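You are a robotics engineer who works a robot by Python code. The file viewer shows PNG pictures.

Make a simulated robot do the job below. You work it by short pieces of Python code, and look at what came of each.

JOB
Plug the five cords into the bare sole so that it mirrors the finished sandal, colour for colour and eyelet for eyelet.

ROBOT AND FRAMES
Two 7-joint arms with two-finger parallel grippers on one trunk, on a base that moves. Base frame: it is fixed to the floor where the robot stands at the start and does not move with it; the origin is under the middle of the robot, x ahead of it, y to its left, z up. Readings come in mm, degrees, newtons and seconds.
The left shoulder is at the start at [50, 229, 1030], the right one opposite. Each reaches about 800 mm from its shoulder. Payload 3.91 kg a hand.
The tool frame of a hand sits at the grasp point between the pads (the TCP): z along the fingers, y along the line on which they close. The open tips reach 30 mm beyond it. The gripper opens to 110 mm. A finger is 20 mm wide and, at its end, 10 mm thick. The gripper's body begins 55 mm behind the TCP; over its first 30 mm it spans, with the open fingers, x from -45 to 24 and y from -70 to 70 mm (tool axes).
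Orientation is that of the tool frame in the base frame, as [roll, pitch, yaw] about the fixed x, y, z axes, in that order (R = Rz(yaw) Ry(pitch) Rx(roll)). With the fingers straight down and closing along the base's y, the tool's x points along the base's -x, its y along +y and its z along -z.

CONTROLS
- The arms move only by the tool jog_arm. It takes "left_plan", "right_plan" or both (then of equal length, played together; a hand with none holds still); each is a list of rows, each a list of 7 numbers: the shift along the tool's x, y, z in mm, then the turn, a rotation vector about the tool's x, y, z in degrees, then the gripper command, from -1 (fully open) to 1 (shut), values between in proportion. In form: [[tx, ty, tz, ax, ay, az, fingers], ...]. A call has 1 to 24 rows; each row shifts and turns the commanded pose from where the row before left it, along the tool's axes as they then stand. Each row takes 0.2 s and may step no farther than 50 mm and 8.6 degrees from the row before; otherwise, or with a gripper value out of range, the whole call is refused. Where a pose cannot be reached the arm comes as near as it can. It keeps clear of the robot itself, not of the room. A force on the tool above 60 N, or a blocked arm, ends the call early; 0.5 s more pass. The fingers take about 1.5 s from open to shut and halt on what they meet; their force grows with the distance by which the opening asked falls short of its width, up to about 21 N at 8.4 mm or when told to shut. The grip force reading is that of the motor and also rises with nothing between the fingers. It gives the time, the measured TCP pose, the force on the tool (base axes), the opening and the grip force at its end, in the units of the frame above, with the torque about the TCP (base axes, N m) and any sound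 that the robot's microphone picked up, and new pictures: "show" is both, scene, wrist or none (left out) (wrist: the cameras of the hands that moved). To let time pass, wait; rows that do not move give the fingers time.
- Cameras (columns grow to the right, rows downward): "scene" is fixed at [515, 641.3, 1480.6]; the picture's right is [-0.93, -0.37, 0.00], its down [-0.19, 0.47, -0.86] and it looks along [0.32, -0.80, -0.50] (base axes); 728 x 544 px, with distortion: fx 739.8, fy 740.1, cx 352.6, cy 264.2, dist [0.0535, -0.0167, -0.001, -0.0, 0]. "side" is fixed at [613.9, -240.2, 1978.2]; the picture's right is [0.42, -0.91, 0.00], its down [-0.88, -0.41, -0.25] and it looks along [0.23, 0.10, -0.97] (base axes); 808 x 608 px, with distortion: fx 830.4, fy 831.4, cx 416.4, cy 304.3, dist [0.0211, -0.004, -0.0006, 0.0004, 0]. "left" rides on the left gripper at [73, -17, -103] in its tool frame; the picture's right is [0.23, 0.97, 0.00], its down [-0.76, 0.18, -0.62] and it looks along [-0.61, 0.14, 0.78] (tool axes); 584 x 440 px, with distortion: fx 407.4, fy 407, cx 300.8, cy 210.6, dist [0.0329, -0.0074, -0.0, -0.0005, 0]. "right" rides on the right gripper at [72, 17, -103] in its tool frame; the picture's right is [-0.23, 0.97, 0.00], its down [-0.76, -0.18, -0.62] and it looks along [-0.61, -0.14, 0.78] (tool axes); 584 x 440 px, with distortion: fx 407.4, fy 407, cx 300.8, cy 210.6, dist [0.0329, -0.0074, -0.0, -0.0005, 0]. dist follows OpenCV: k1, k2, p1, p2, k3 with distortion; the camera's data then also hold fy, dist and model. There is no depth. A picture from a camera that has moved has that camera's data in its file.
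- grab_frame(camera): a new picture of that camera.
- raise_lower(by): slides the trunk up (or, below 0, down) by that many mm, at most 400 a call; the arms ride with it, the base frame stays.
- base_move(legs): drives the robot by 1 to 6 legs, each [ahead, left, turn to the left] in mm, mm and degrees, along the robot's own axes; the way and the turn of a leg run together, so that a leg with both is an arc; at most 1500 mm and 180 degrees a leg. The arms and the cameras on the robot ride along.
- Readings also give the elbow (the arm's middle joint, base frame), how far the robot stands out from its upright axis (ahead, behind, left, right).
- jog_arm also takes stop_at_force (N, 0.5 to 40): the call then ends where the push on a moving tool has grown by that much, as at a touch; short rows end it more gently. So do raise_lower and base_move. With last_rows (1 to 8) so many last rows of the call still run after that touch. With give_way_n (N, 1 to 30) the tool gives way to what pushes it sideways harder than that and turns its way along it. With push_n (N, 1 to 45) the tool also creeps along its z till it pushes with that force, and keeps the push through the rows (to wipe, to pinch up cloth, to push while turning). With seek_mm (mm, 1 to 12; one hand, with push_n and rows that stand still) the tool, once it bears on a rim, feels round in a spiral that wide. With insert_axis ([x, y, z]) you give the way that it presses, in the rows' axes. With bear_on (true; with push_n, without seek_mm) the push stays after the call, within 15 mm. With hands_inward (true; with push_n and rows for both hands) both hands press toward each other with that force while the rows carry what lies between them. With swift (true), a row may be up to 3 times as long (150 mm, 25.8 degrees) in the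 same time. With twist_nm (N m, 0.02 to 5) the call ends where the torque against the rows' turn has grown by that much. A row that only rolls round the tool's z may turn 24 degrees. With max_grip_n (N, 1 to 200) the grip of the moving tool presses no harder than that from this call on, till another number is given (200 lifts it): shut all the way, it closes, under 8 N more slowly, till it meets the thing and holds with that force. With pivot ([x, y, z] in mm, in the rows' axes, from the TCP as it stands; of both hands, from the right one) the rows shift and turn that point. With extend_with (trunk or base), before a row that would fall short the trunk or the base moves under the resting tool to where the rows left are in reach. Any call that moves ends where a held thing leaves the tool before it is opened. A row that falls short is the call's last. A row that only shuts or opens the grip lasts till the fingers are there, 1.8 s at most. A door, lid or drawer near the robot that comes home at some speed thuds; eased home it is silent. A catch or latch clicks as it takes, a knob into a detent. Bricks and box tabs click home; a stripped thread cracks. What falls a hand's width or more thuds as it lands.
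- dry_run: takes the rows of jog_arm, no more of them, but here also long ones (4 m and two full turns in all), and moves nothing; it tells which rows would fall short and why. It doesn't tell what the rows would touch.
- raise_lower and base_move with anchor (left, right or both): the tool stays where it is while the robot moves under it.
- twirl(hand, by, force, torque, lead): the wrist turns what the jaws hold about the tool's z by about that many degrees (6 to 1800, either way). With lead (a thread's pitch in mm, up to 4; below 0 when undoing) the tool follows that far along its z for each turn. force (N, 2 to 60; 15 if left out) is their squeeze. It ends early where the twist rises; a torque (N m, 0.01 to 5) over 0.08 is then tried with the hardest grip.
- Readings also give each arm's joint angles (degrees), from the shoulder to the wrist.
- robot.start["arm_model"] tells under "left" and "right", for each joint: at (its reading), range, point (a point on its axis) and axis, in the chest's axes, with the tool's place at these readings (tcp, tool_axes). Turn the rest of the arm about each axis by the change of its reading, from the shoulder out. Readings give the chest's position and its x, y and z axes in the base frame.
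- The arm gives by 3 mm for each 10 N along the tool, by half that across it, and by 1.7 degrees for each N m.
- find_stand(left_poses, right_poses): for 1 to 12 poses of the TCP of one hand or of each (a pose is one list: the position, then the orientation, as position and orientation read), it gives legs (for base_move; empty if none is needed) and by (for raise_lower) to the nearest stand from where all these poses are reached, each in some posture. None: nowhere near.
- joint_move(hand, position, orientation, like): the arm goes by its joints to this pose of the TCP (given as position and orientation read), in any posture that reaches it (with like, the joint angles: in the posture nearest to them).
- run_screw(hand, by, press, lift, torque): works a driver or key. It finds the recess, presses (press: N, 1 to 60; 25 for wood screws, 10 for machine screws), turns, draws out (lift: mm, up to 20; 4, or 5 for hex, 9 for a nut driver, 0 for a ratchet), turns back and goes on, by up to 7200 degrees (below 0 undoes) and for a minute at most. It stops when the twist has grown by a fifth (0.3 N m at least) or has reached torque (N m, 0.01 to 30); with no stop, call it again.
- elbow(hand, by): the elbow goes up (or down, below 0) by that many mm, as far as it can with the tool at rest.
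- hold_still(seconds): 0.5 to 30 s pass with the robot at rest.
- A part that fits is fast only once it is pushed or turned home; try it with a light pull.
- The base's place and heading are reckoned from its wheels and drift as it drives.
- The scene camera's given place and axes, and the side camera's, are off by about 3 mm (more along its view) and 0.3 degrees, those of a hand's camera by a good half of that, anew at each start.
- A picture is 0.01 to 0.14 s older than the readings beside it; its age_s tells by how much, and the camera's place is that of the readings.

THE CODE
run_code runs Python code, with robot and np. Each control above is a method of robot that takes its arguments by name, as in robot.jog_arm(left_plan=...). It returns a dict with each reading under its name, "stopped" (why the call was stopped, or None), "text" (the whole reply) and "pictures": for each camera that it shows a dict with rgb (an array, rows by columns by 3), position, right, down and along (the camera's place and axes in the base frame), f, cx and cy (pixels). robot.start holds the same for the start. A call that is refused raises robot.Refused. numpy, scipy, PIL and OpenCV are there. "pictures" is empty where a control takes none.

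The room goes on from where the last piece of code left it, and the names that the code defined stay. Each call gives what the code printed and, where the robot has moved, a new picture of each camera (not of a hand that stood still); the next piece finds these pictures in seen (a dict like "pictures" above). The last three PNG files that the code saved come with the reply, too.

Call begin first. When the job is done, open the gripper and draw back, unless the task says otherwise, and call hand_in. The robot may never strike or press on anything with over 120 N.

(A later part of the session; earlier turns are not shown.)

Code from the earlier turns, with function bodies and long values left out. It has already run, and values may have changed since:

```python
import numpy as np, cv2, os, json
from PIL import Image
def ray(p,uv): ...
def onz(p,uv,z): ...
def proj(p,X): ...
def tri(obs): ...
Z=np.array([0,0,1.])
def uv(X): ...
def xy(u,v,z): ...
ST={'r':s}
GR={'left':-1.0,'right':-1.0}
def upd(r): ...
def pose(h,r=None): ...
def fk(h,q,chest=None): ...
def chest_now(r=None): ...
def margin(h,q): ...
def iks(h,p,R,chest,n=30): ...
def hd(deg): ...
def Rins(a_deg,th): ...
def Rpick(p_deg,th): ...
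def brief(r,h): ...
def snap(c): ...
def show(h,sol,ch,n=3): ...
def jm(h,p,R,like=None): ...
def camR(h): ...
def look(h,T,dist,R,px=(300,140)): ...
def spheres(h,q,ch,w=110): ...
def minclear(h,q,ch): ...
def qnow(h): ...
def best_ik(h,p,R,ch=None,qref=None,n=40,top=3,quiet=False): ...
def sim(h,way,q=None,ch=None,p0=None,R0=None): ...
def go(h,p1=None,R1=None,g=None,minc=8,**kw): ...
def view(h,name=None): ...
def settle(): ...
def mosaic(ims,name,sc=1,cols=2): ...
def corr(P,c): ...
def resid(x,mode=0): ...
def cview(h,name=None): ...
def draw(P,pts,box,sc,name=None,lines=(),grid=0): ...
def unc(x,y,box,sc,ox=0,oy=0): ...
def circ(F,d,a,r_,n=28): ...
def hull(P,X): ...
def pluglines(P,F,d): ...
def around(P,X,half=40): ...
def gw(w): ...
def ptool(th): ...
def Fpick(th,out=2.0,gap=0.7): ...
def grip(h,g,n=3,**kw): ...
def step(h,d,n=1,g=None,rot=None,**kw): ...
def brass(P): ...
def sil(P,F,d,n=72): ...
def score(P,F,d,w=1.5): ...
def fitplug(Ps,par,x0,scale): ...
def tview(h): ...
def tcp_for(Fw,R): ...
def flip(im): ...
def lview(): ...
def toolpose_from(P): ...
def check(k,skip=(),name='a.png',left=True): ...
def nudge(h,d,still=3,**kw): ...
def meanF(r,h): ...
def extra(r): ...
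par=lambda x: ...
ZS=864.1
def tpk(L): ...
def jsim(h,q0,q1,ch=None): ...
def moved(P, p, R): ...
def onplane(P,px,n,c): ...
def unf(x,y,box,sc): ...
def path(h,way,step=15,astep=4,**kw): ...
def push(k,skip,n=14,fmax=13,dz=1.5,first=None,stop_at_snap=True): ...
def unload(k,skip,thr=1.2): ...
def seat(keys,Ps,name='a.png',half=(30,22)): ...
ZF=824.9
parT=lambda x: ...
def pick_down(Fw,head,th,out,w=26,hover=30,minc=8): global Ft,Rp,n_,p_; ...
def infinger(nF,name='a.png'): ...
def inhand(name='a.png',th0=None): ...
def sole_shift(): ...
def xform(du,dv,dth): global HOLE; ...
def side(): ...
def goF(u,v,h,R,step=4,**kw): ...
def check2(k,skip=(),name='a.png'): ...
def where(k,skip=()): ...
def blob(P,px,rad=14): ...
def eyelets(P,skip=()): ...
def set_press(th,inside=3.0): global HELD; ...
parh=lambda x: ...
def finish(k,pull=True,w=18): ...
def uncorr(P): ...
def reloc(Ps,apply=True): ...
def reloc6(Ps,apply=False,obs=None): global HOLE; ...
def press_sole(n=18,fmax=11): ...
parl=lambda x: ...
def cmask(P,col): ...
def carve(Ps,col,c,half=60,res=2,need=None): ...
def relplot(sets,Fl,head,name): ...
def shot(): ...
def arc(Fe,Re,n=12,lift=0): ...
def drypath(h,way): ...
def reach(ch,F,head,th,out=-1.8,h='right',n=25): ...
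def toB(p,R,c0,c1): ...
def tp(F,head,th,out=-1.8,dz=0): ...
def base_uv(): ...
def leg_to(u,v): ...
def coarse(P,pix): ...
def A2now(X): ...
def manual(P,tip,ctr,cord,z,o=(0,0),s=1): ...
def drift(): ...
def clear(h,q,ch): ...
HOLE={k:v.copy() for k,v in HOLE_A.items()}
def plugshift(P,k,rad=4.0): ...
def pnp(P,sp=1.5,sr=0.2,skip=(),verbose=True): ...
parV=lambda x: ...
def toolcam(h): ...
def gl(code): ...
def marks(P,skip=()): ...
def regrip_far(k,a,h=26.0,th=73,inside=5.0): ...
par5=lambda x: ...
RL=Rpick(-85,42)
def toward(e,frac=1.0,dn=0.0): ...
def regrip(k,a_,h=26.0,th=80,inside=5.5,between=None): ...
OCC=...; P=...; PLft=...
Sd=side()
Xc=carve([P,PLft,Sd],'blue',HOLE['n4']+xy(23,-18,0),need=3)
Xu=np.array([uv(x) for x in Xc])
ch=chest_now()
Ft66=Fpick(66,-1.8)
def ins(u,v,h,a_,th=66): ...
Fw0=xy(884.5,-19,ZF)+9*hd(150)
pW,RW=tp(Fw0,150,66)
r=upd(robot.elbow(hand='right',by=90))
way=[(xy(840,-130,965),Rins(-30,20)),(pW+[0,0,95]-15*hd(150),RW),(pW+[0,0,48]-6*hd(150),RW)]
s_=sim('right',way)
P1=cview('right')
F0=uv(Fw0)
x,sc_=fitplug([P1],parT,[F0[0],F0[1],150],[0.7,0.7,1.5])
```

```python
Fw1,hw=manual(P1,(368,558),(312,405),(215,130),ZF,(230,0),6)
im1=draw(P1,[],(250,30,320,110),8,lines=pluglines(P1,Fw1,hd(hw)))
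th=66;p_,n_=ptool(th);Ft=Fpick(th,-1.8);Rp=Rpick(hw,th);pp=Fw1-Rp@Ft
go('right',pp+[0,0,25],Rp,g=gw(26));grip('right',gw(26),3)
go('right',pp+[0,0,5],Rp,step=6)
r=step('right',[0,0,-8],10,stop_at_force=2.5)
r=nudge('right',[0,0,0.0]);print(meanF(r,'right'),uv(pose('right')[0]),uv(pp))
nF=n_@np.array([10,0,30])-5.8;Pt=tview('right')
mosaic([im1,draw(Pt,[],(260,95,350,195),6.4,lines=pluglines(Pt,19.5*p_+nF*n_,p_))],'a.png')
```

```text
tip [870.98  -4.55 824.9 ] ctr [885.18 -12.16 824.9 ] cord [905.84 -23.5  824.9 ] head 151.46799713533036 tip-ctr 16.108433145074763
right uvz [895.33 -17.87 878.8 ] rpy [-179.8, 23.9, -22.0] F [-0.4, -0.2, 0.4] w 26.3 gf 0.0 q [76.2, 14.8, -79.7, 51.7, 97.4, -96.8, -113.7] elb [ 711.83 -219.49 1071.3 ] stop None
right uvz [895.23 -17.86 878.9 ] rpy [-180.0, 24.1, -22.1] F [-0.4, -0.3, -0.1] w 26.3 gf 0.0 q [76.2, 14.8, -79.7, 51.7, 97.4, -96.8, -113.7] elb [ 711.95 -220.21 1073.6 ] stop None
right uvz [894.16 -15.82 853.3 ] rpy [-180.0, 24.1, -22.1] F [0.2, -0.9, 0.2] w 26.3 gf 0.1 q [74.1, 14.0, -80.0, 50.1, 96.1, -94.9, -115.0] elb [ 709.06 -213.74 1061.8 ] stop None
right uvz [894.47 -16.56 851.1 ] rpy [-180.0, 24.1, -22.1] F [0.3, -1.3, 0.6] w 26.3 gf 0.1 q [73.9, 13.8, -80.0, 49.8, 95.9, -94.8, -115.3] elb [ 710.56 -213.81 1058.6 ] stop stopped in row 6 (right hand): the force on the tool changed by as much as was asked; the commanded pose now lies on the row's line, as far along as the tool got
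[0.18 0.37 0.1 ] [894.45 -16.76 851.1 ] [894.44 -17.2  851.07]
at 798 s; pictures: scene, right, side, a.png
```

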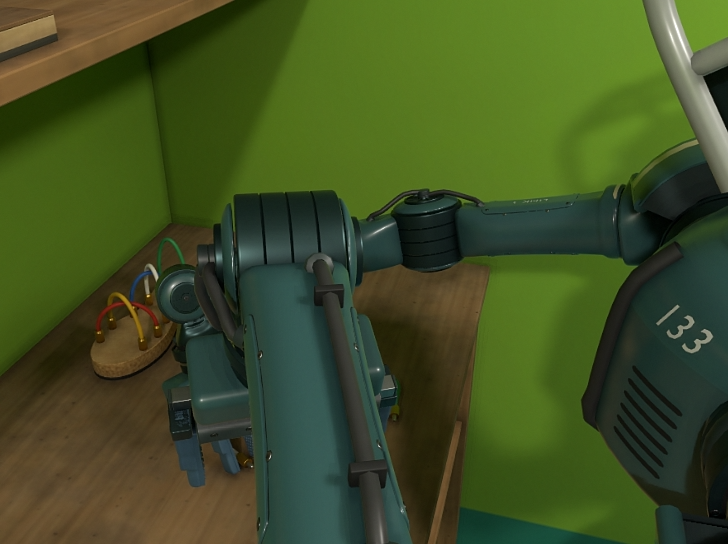

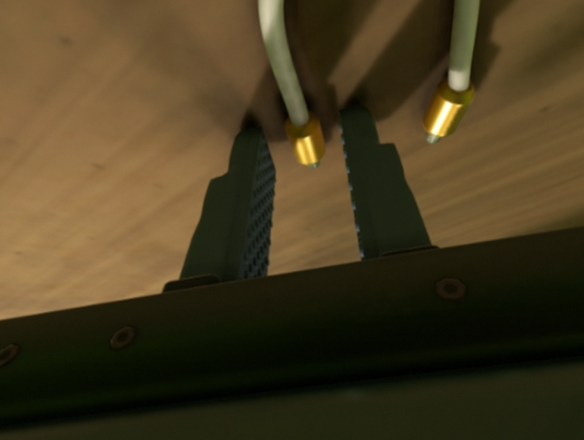

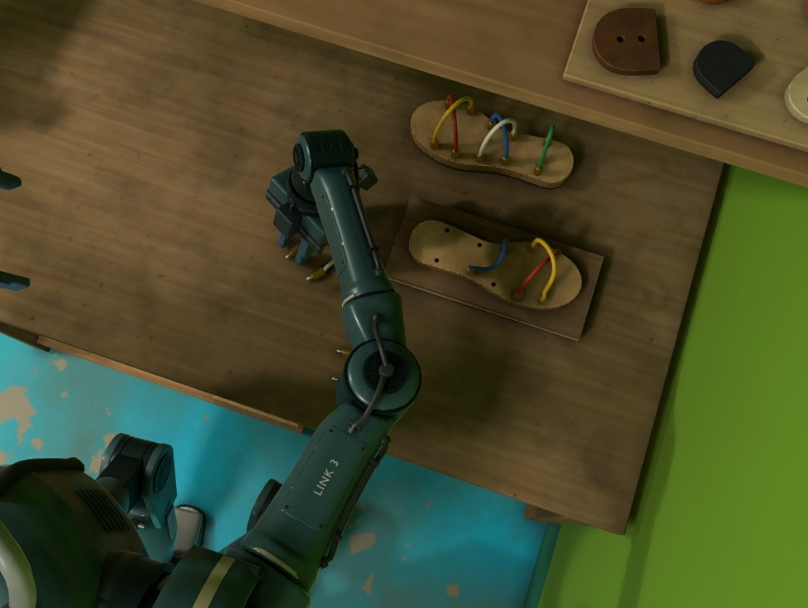

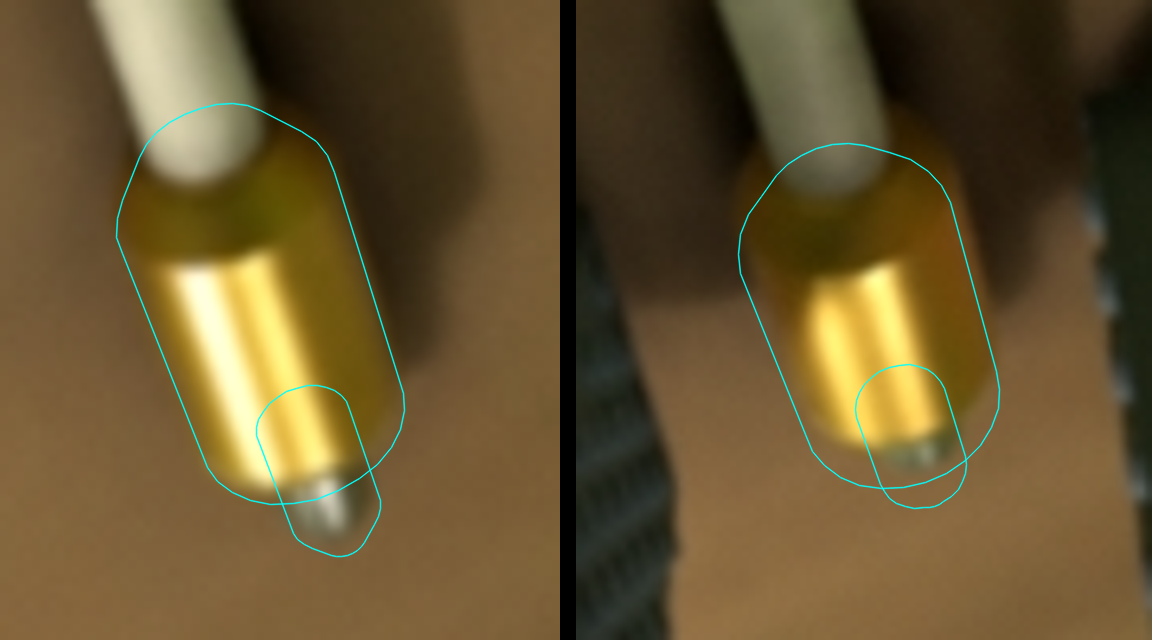

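```python
r=nudge('right',-3.5*hd(hw)+[0,0,0.8])
r=step('right',[0,0,-3],6,stop_at_force=2.0);r=nudge('right',[0,0,0.0]);print(meanF(r,'right'),uv(pose('right')[0]))
Pt=tview('right')
mosaic([draw(Pt,[],(260,95,350,195),6.4,lines=pluglines(Pt,ax*p_+nF*n_,p_)) for ax in (18,19.5,21)],'a.png',cols=3)
```

```text
right uvz [896.12 -18.06 851.  ] rpy [179.9, 24.1, -22.1] F [0.0, -0.9, 0.1] w 26.3 gf 0.1 q [74.0, 13.4, -79.8, 48.4, 95.8, -95.1, -116.2] elb [ 710.81 -211.63 1060.2 ] stop stopped in row 5 (right hand): the force on the tool changed by as much as was asked; the commanded pose now lies on the row's line, as far along as the tool got
[ 0.01 -0.1   0.12] [895.6 -18.2 851. ]
at 802 s; pictures: scene, side, a.png
```

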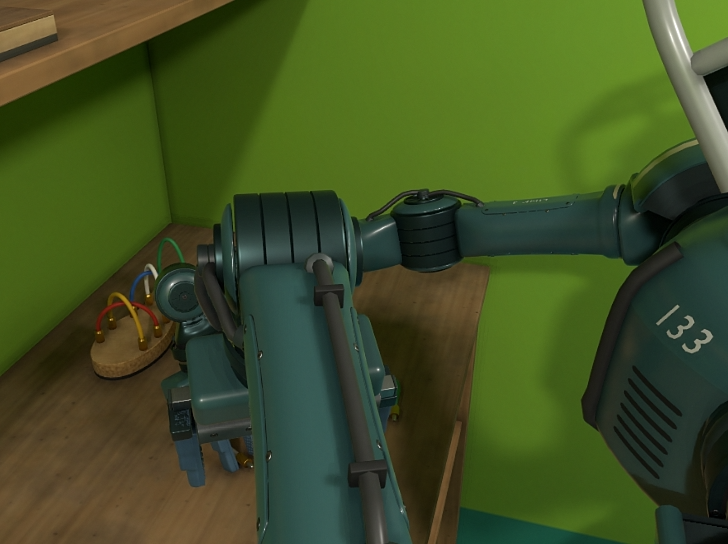

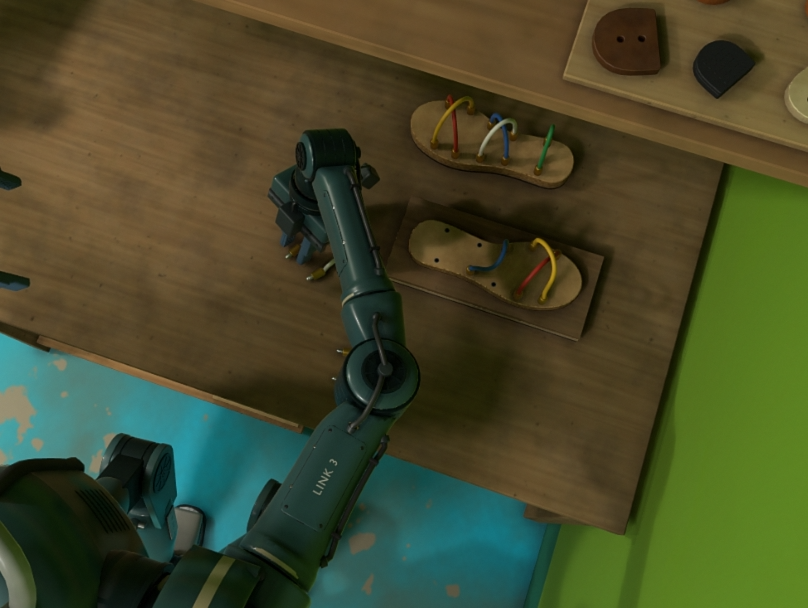

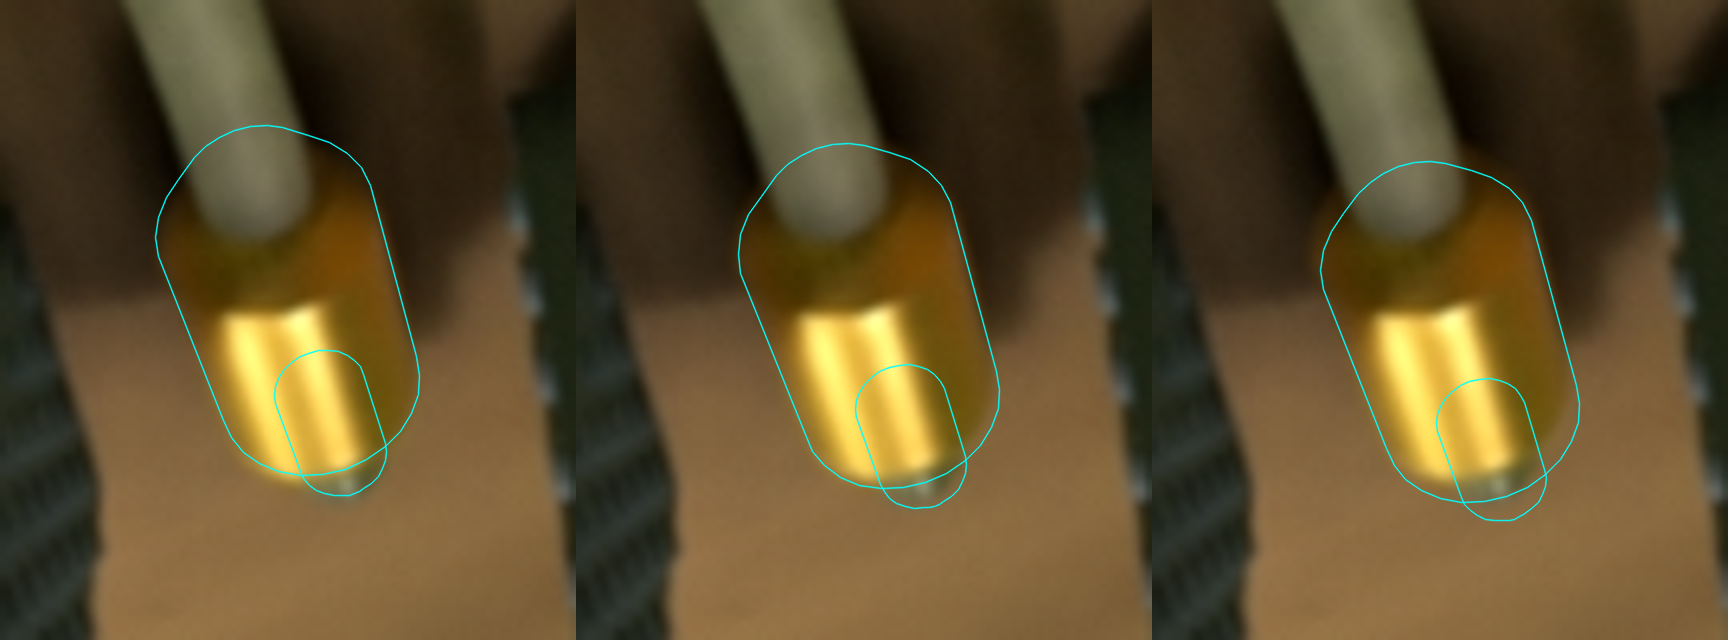

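```python
HELD={'F':19.3*p_+nF*n_,'d':p_}
grip('right',1.0,4)
r=step('right',[0,0,20],5)
p,R=pose('right');go('right',p+xy(0,-20,70),R,step=10)
T2=tview('right');draw(T2,[],(260,95,350,195),6,'a.png',lines=pluglines(T2,HELD['F'],HELD['d']))
def insH(u,v,h,a_,th=66): R=Rins(a_,th);return (tcp_for(xy(u,v,ZS+h),R),R)
way=arc(xy(900,-110,ZS+90),Rins(-40,66),n=10,lift=10)
print(sim('right',way))
for ext in ([insH(960,-190,88,-60)],[insH(960,-190,88,-60),insH(970,-195,70,-75)],[insH(960,-190,88,-60),insH(970,-195,65,-75),insH(969,-266,15,-82)]):
    s_=sim('right',way+ext);print(s_,uv(fk('right',s_[0],chest_now())[2][3]).round(0))
print(drypath('right',way+ext))
```

```text
right uvz [895.6 -18.2 851. ] rpy [-180.0, 24.1, -22.1] F [-0.4, 0.6, -0.3] w 10.8 gf 21.2 q [74.0, 13.6, -79.8, 48.7, 95.8, -95.0, -116.1] elb [ 709.96 -212.03 1059.1 ] stop None
right uvz [896.64 -17.92 871.7 ] rpy [-180.0, 24.1, -22.0] F [-0.7, 0.0, 0.1] w 10.8 gf 20.8 q [75.4, 14.3, -78.8, 50.5, 96.2, -96.9, -114.4] elb [ 713.07 -216.51 1071.8 ] stop None
right uvz [895.96 -37.97 941.1 ] rpy [-180.0, 24.1, -22.1] F [-0.2, 0.3, 0.2] w 10.8 gf 20.9 q [80.4, 18.5, -75.1, 56.1, 98.4, -103.9, -110.9] elb [ 711.79 -238.41 1096.3 ] stop None
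(array([  91.29,   23.42, -108.24,  107.83,   32.03, -113.  ,  -57.24]), np.float64(0.010769267432320113), np.float64(2.0), (101, 'shelf', 'wrist'))
(array([  89.79,   22.76, -106.6 ,   84.05,   35.89, -110.39,  -60.05]), np.float64(0.010769267432320113), np.float64(2.0), (101, 'shelf', 'wrist')) [ 708. -262. 1134.]
(array([  86.06,   13.15, -105.66,   62.54,   40.16, -113.  ,  -58.27]), np.float64(0.07981532035399821), np.float64(2.0), (89, 'sole', 'body')) [ 719. -211. 1114.]
(array([  79.93,   16.61, -106.14,   53.98,   38.36, -107.13,  -56.75]), np.float64(0.01813939024115563), np.float64(2.0), (22, 'sole', 'body')) [ 711. -230. 1082.]
every row is in reach
at 807 s; pictures: scene, right, side, a.png
```

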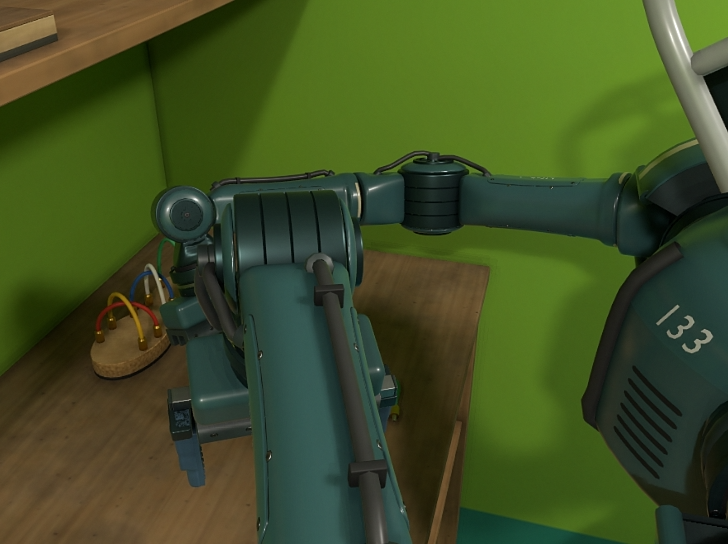

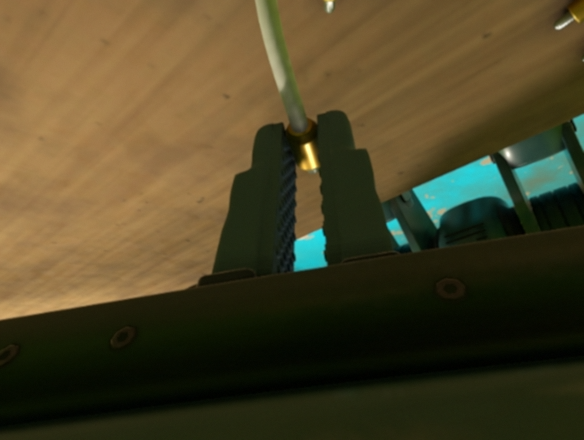

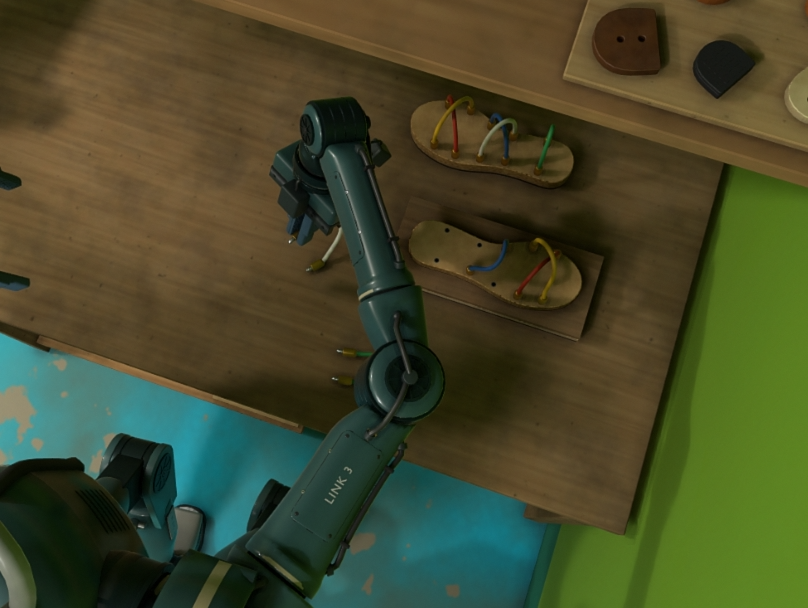

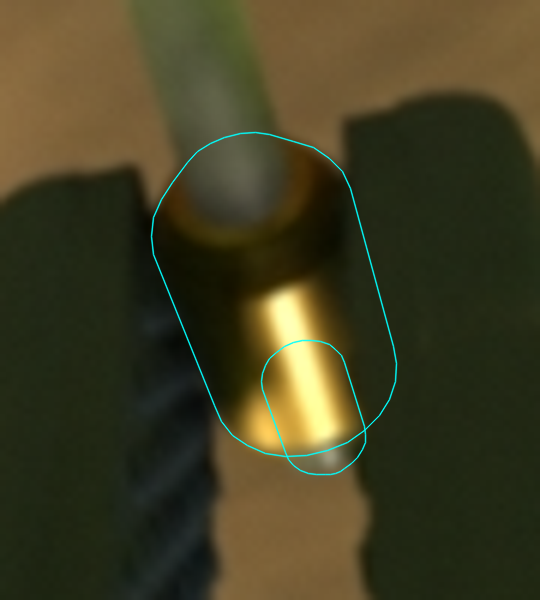

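```python
r=upd(robot.elbow(hand='right',by=60));brief(r,'right')
way=arc(xy(915,-120,ZS+100),Rins(-45,66),n=10,lift=5)
print(sim('right',way),drypath('right',way))
path('right',way,step=10,astep=3)
go('right',*insH(955,-175,100,-60),step=8,astep=3)
robot.hold_still(seconds=2.0)
P=pnp(cview('right'),sp=0.6,sr=0.1);Sd=side();p,R=pose('right');Fh=p+R@HELD['F'];c_=proj(Sd,Fh).astype(int);print(uv(Fh),c_)
mosaic([draw(P,[],(250,0,500,260),3),cv2.resize(Sd['rgb'][c_[1]-30:c_[1]+70,c_[0]-30:c_[0]+70],(780,780),interpolation=cv2.INTER_CUBIC)],'a.png')
```

```text
right uvz [895.6  -37.63 941.5 ] rpy [-180.0, 24.1, -22.1] F [0.4, 0.0, 0.2] w 10.7 gf 21.6 q [93.3, 18.6, -103.7, 56.0, 121.7, -91.5, -115.5] elb [ 716.45 -240.75 1153.6 ] stop None
(array([ 114.51,    8.94, -135.54,  102.48,   59.69,  -93.91,  -39.18]), np.float64(0.004359767275212748), np.float64(11.456784280734439), (101, 'shelf', 'wrist')) every row is in reach
right uvz [ 897.31 -102.94  984.3 ] rpy [-179.2, -66.2, -39.2] F [-0.3, -0.3, -1.2] w 10.8 gf 21.1 q [113.5, 10.5, -133.4, 102.8, 58.2, -95.9, -40.3] elb [ 706.   -204.44 1250.6 ] stop None
right uvz [ 943.2  -153.36  981.2 ] rpy [179.5, -66.0, -53.2] F [0.3, 0.5, -1.0] w 10.8 gf 21.0 q [108.9, 11.1, -134.0, 84.8, 63.4, -96.9, -46.3] elb [ 710.79 -201.26 1230.5 ] stop None
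pnp ['f4', 'n3', 'N2'] corr [-0.22 -0.2  -0.29  0.05 -0.01 -0.  ] res [0.23 0.07 1.03]
[ 955.92 -175.66  961.9 ] [412 204]
at 823 s; pictures: scene, right, side, a.png
```

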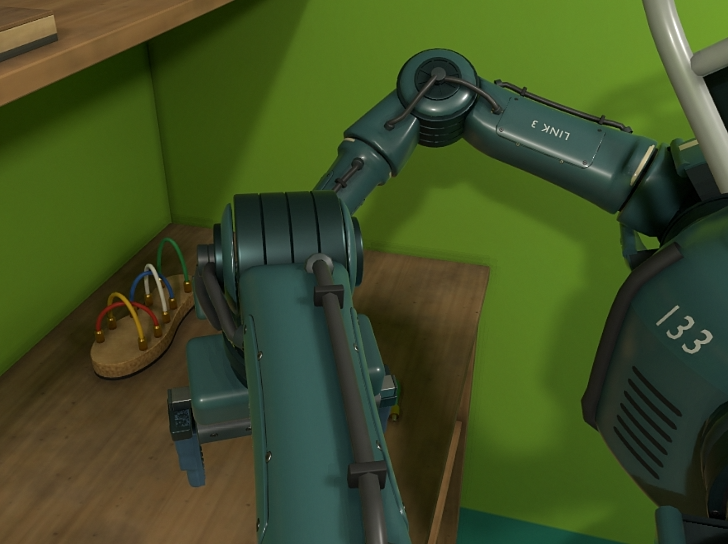

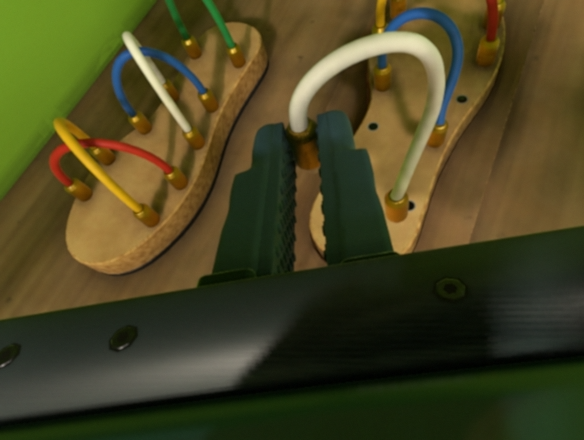

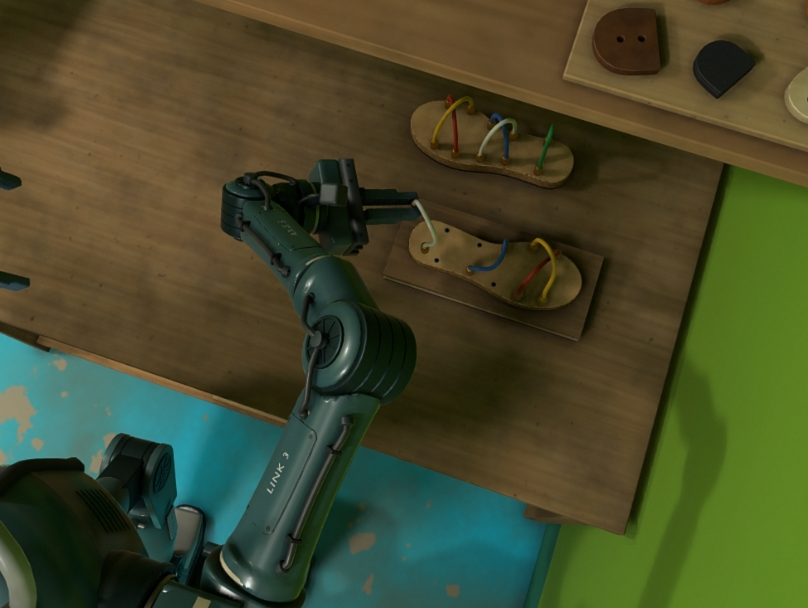

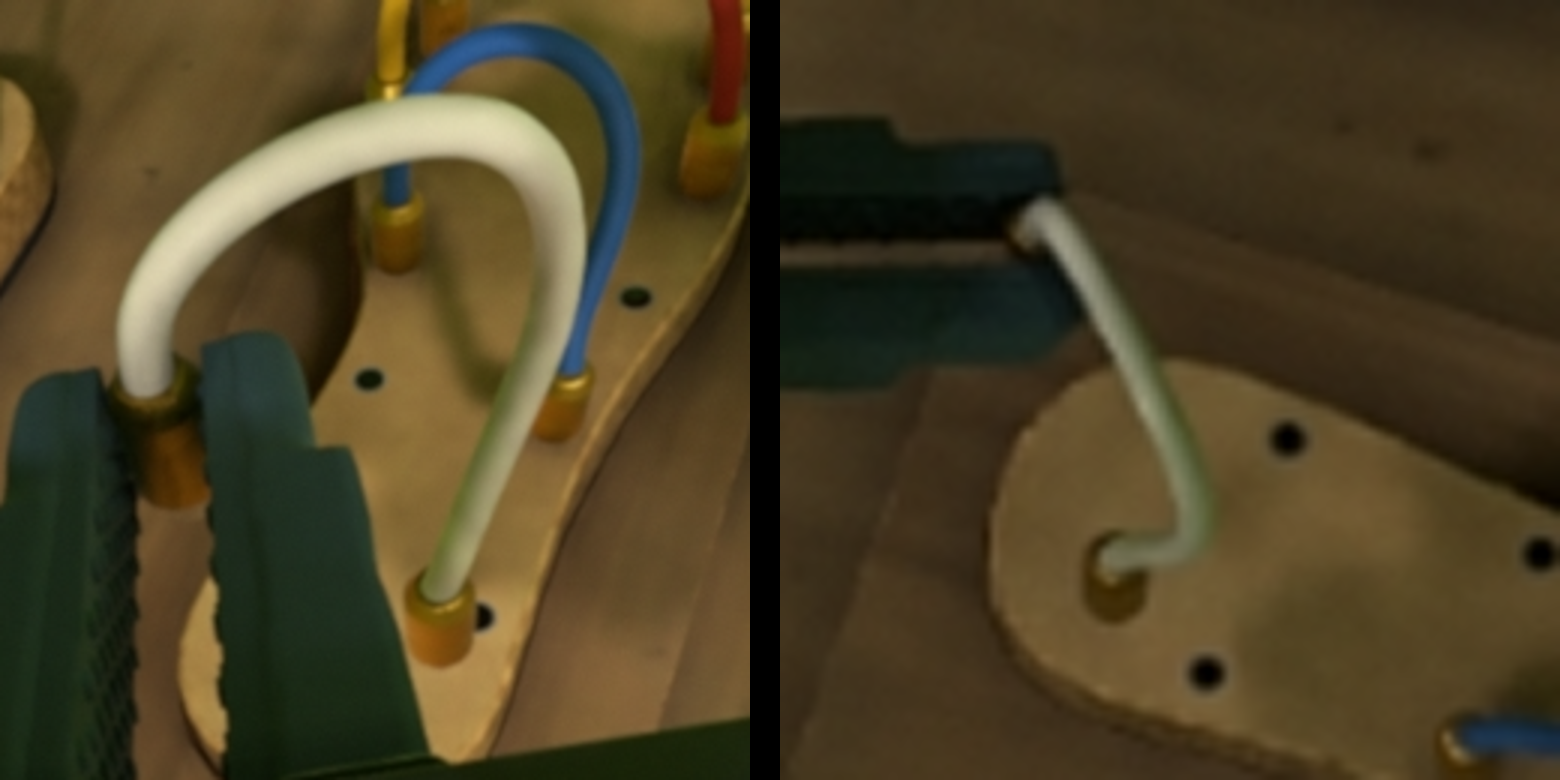

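```python
X,res=tri([(Sd,(425,248.3)),(P,(396.7,206.7))]);print(uv(X),res)
o_,d_=ray(P,(396.7,206.7));X2=o_+d_*(407.4*12/23.3)/(d_@P['along']);print(uv(X2))
for X_ in (X,X2):
    t_=X_-[0,0,18.5]-Fh;print('along',t_@hd(-60),'right',t_@hd(-150),'dz',t_[2])
draw(P,[],(360,170,440,250),8,'a.png',lines=pluglines(P,X2-[0,0,9],-Z))
ext=[insH(968,-192,95,-78),insH(969,-266,15,-82)]
for i in (1,2):
    s_=sim('right',ext[:i]);print(s_,uv(fk('right',s_[0],chest_now())[2][3]).round(0))
print(drypath('right',ext))
```

```text
[ 930.28 -202.95  883.94] 0.7559492265084135
[ 928.85 -196.61  897.66]
along 10.81000462968938 right 35.84462423697676 dz -96.45601481270967
along 4.608540061344111 right 33.91748741557025 dz -82.73610883901347
(array([ 101.55,    4.83, -132.91,   61.14,   71.1 , -103.31,  -50.05]), np.float64(0.023970815282140498), np.float64(11.69385782336255), (92, 'sandal', 'body')) [ 721. -172. 1189.]
(array([  92.24,    9.52, -136.97,   54.67,   68.02,  -95.89,  -47.68]), np.float64(0.023970815282140498), np.float64(10.026378107828918), (22, 'sole', 'body')) [ 724. -198. 1138.]
every row is in reach
at 823 s; pictures: scene, side, a.png
```

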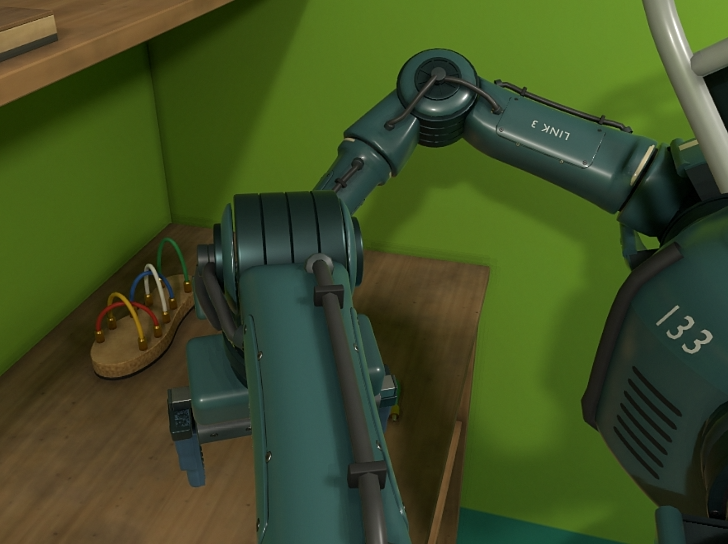

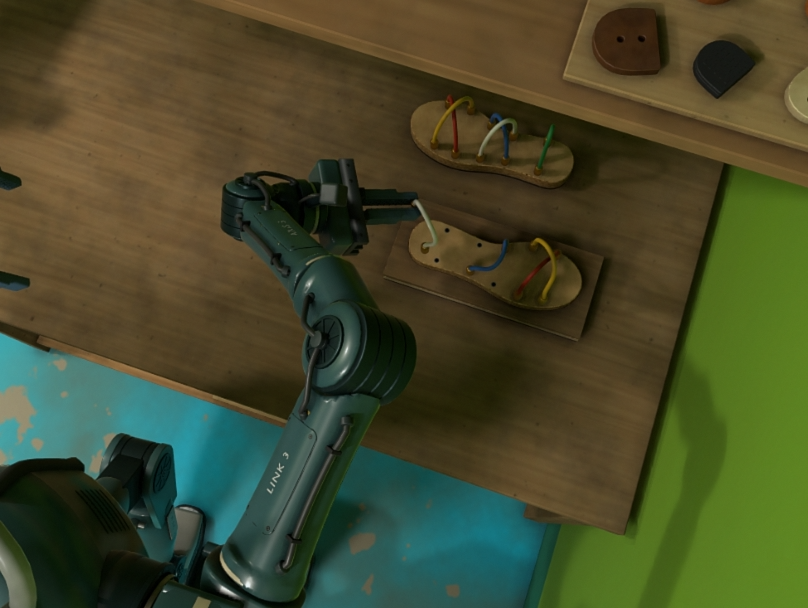

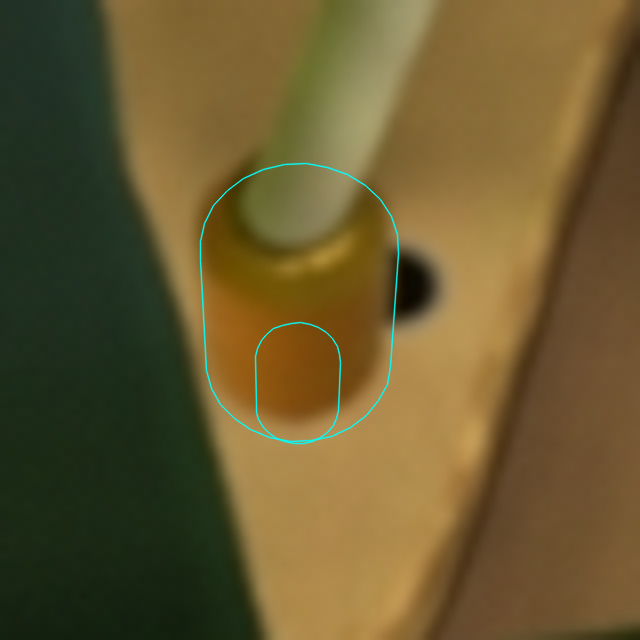

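```python
Ri=Rins(-78,66)
go('right',*insH(971,-186,104,-78),step=5,astep=2);robot.hold_still(seconds=1.5)
ims=[];f4=uv(HOLE['f4'])
for (u,v,h) in [(971,-186,84),(971,-197,72),(970,-215,58),(970,-238,44),(f4[0],f4[1]+8,30)]:
    goF(u,v,h,Ri,step=3);robot.hold_still(seconds=0.5)
    P=cview('right');ims.append(draw(P,[],(250,20,520,290),1.7))
Sd=side();ims.append(cv2.resize(Sd['rgb'][195:305,400:510],(459,459),interpolation=cv2.INTER_CUBIC))
mosaic(ims,'a.png',cols=3);brief(ST['r'],'right')
```

```text
right uvz [ 963.56 -160.21  989.7 ] rpy [-179.8, -65.7, -71.6] F [-0.9, -0.6, -0.5] w 10.8 gf 20.9 q [102.9, 4.1, -133.0, 60.9, 72.3, -103.5, -50.9] elb [ 720.03 -165.17 1196.4 ] stop None
right uvz [ 964.99 -234.25  913.4 ] rpy [-179.8, -66.0, -72.0] F [0.2, -0.2, -0.2] w 10.7 gf 21.4 q [93.5, 13.2, -130.9, 61.0, 60.9, -98.7, -48.7] elb [ 724.81 -216.84 1141.7 ] stop None
at 840 s; pictures: scene, right, side, a.png
```

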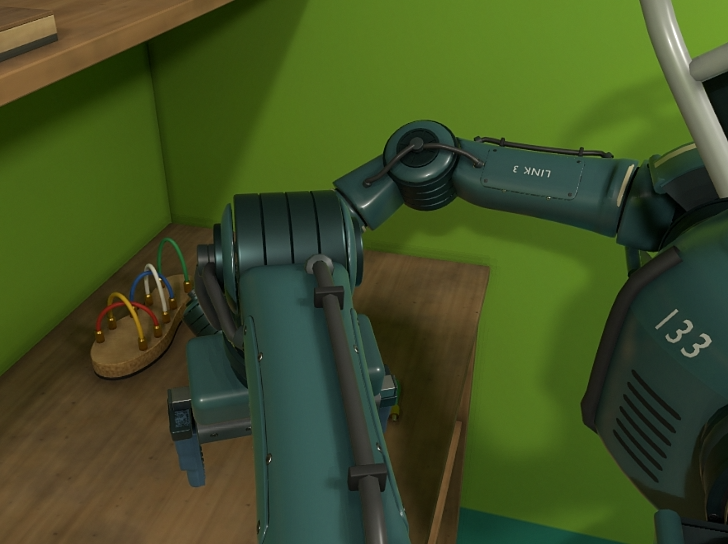

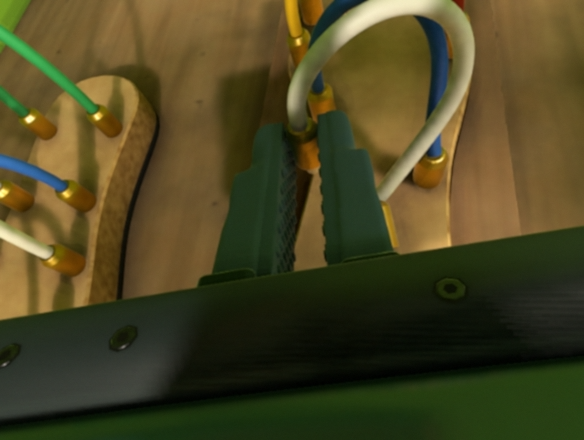

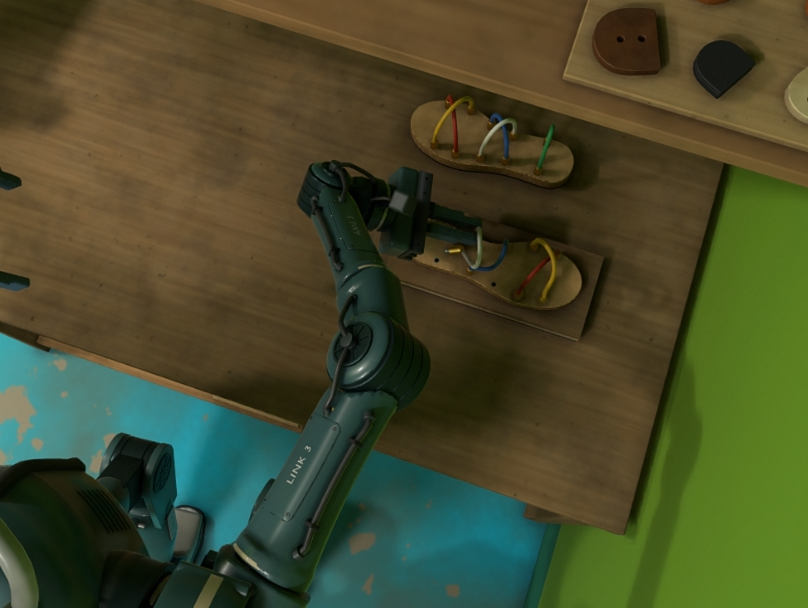

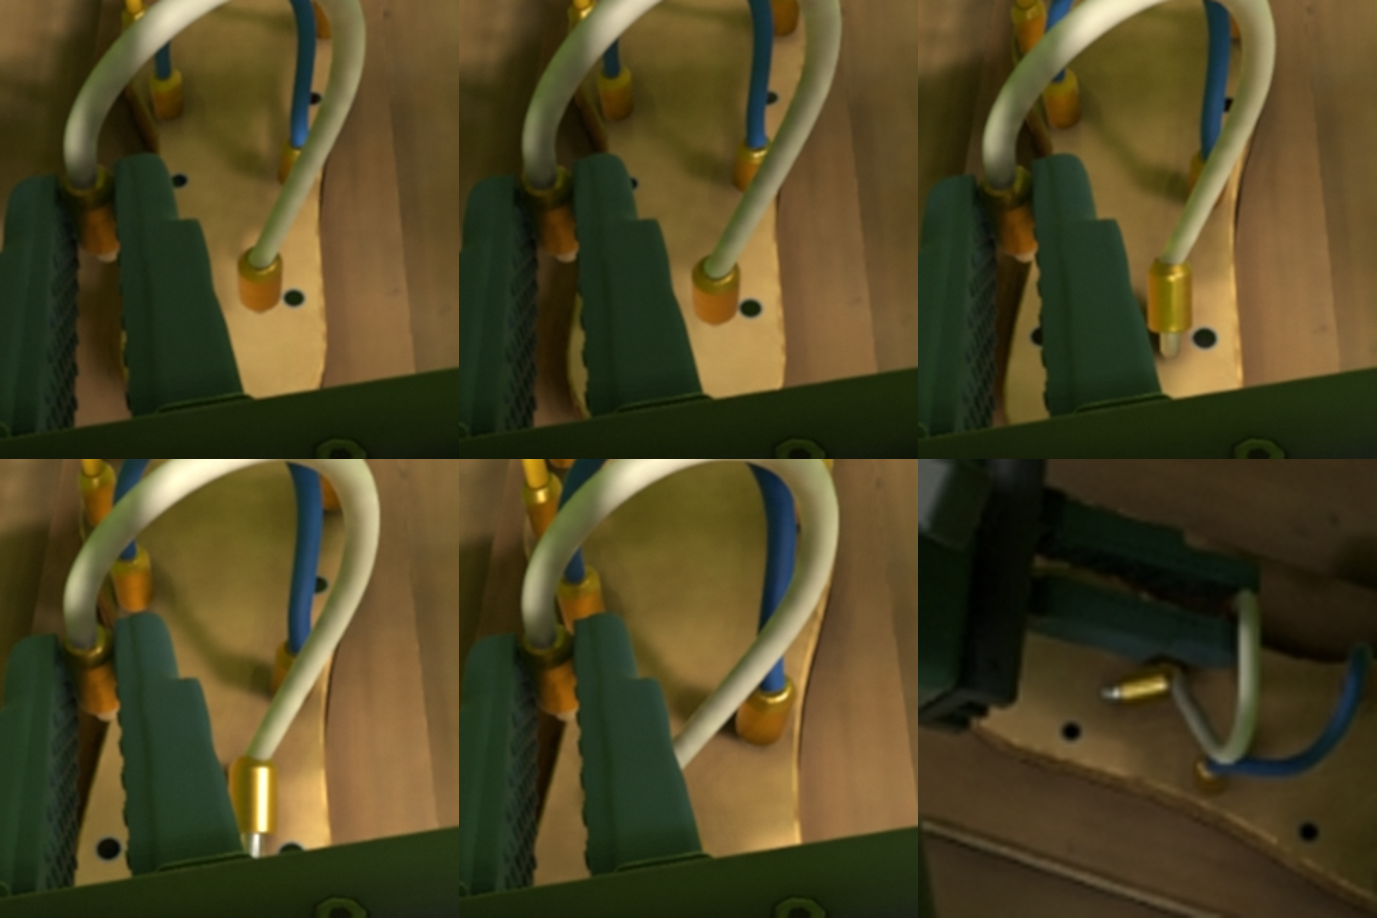

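```python
Ri=Rins(-92,66)
way=arc(HOLE['f4']+[0,0,22],Ri,n=5)
print(sim('right',way),drypath('right',way),sim('right',way+[insH(f4[0],f4[1],4,-92)]))
path('right',way,step=3,astep=2);robot.hold_still(seconds=0.5)
e,P=check2('f4',OCC)
Sd=side();Image.fromarray(cv2.resize(Sd['rgb'][195:305,400:510],(770,770),interpolation=cv2.INTER_CUBIC)).save('b.png')
```

```text
(array([  86.14,    5.62, -129.13,   37.16,   65.9 , -102.42,  -54.01]), np.float64(0.033117300824293955), np.float64(12.58078592432824), (23, 'sole', 'body')) every row is in reach (array([  83.33,    4.13, -129.43,   33.25,   65.56, -100.82,  -54.37]), np.float64(0.033347495675546644), np.float64(12.58078592432824), (5, 'sole', 'body'))
right uvz [ 969.15 -238.34  903.9 ] rpy [-179.9, -65.7, -85.0] F [-0.2, 0.4, -0.6] w 10.7 gf 21.1 q [86.3, 6.1, -128.3, 38.4, 65.2, -102.6, -53.6] elb [ 720.47 -177.2  1105.6 ] stop None
pnp ['F2'] corr [-1.21  0.28  0.04 -0.03 -0.06 -0.02] res [0.33]
tip-hole uvz [ 1.21  2.43 11.66] axis [ 0.  0. -1.]
at 844 s; pictures: scene, right, side, a.png, b.png
```

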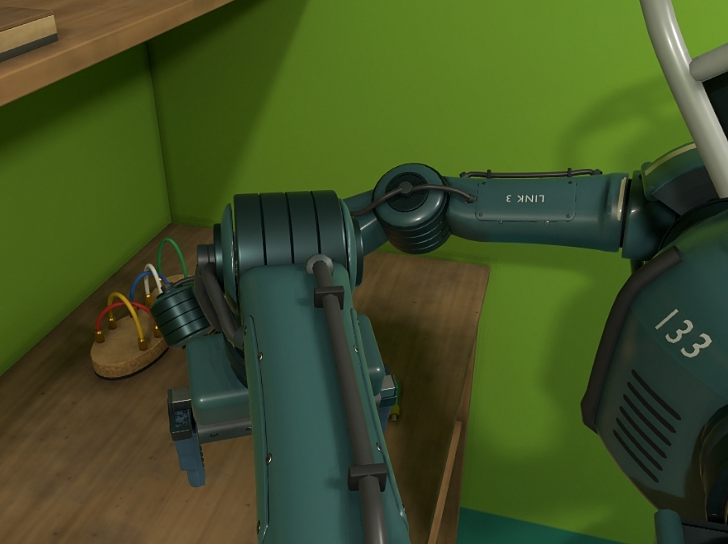

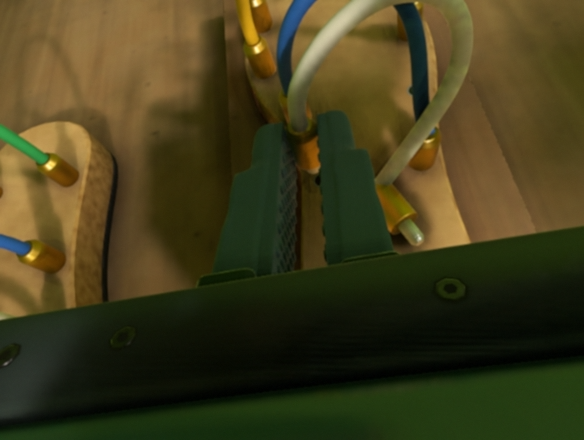

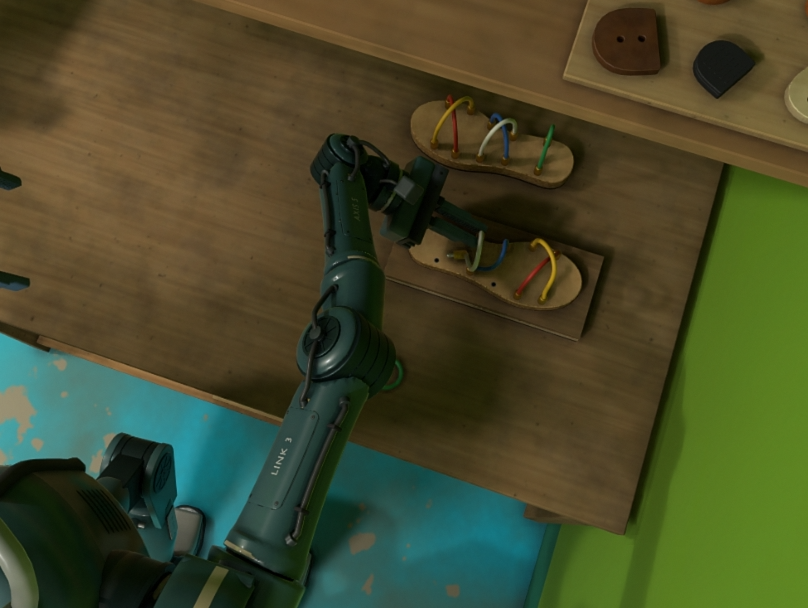

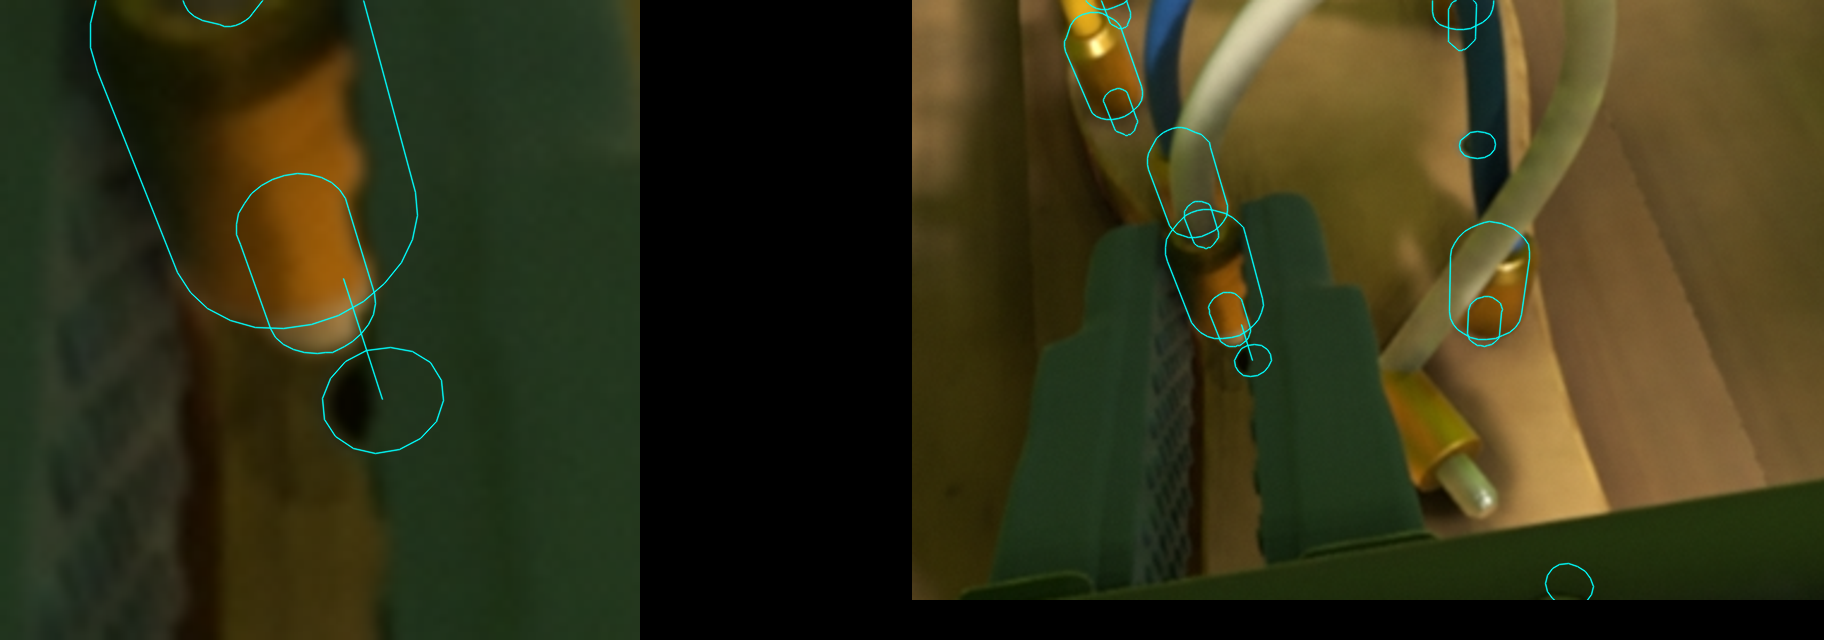

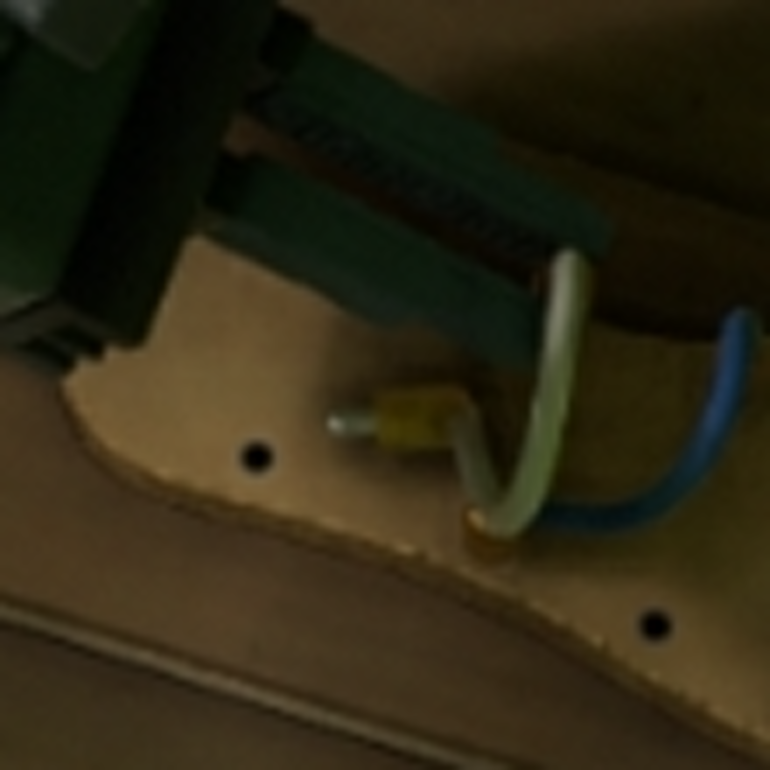

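```python
r=nudge('right',-e+[0,0,6.5])
e,P=check2('f4',OCC)
```

```text
pnp ['F2'] corr [-0.55 -0.13 -0.1   0.02 -0.04 -0.01] res [0.22]
tip-hole uvz [ 0.52 -0.37  7.4 ] axis [ 0.  0. -1.]
at 845 s; pictures: scene, right, side, a.png
```

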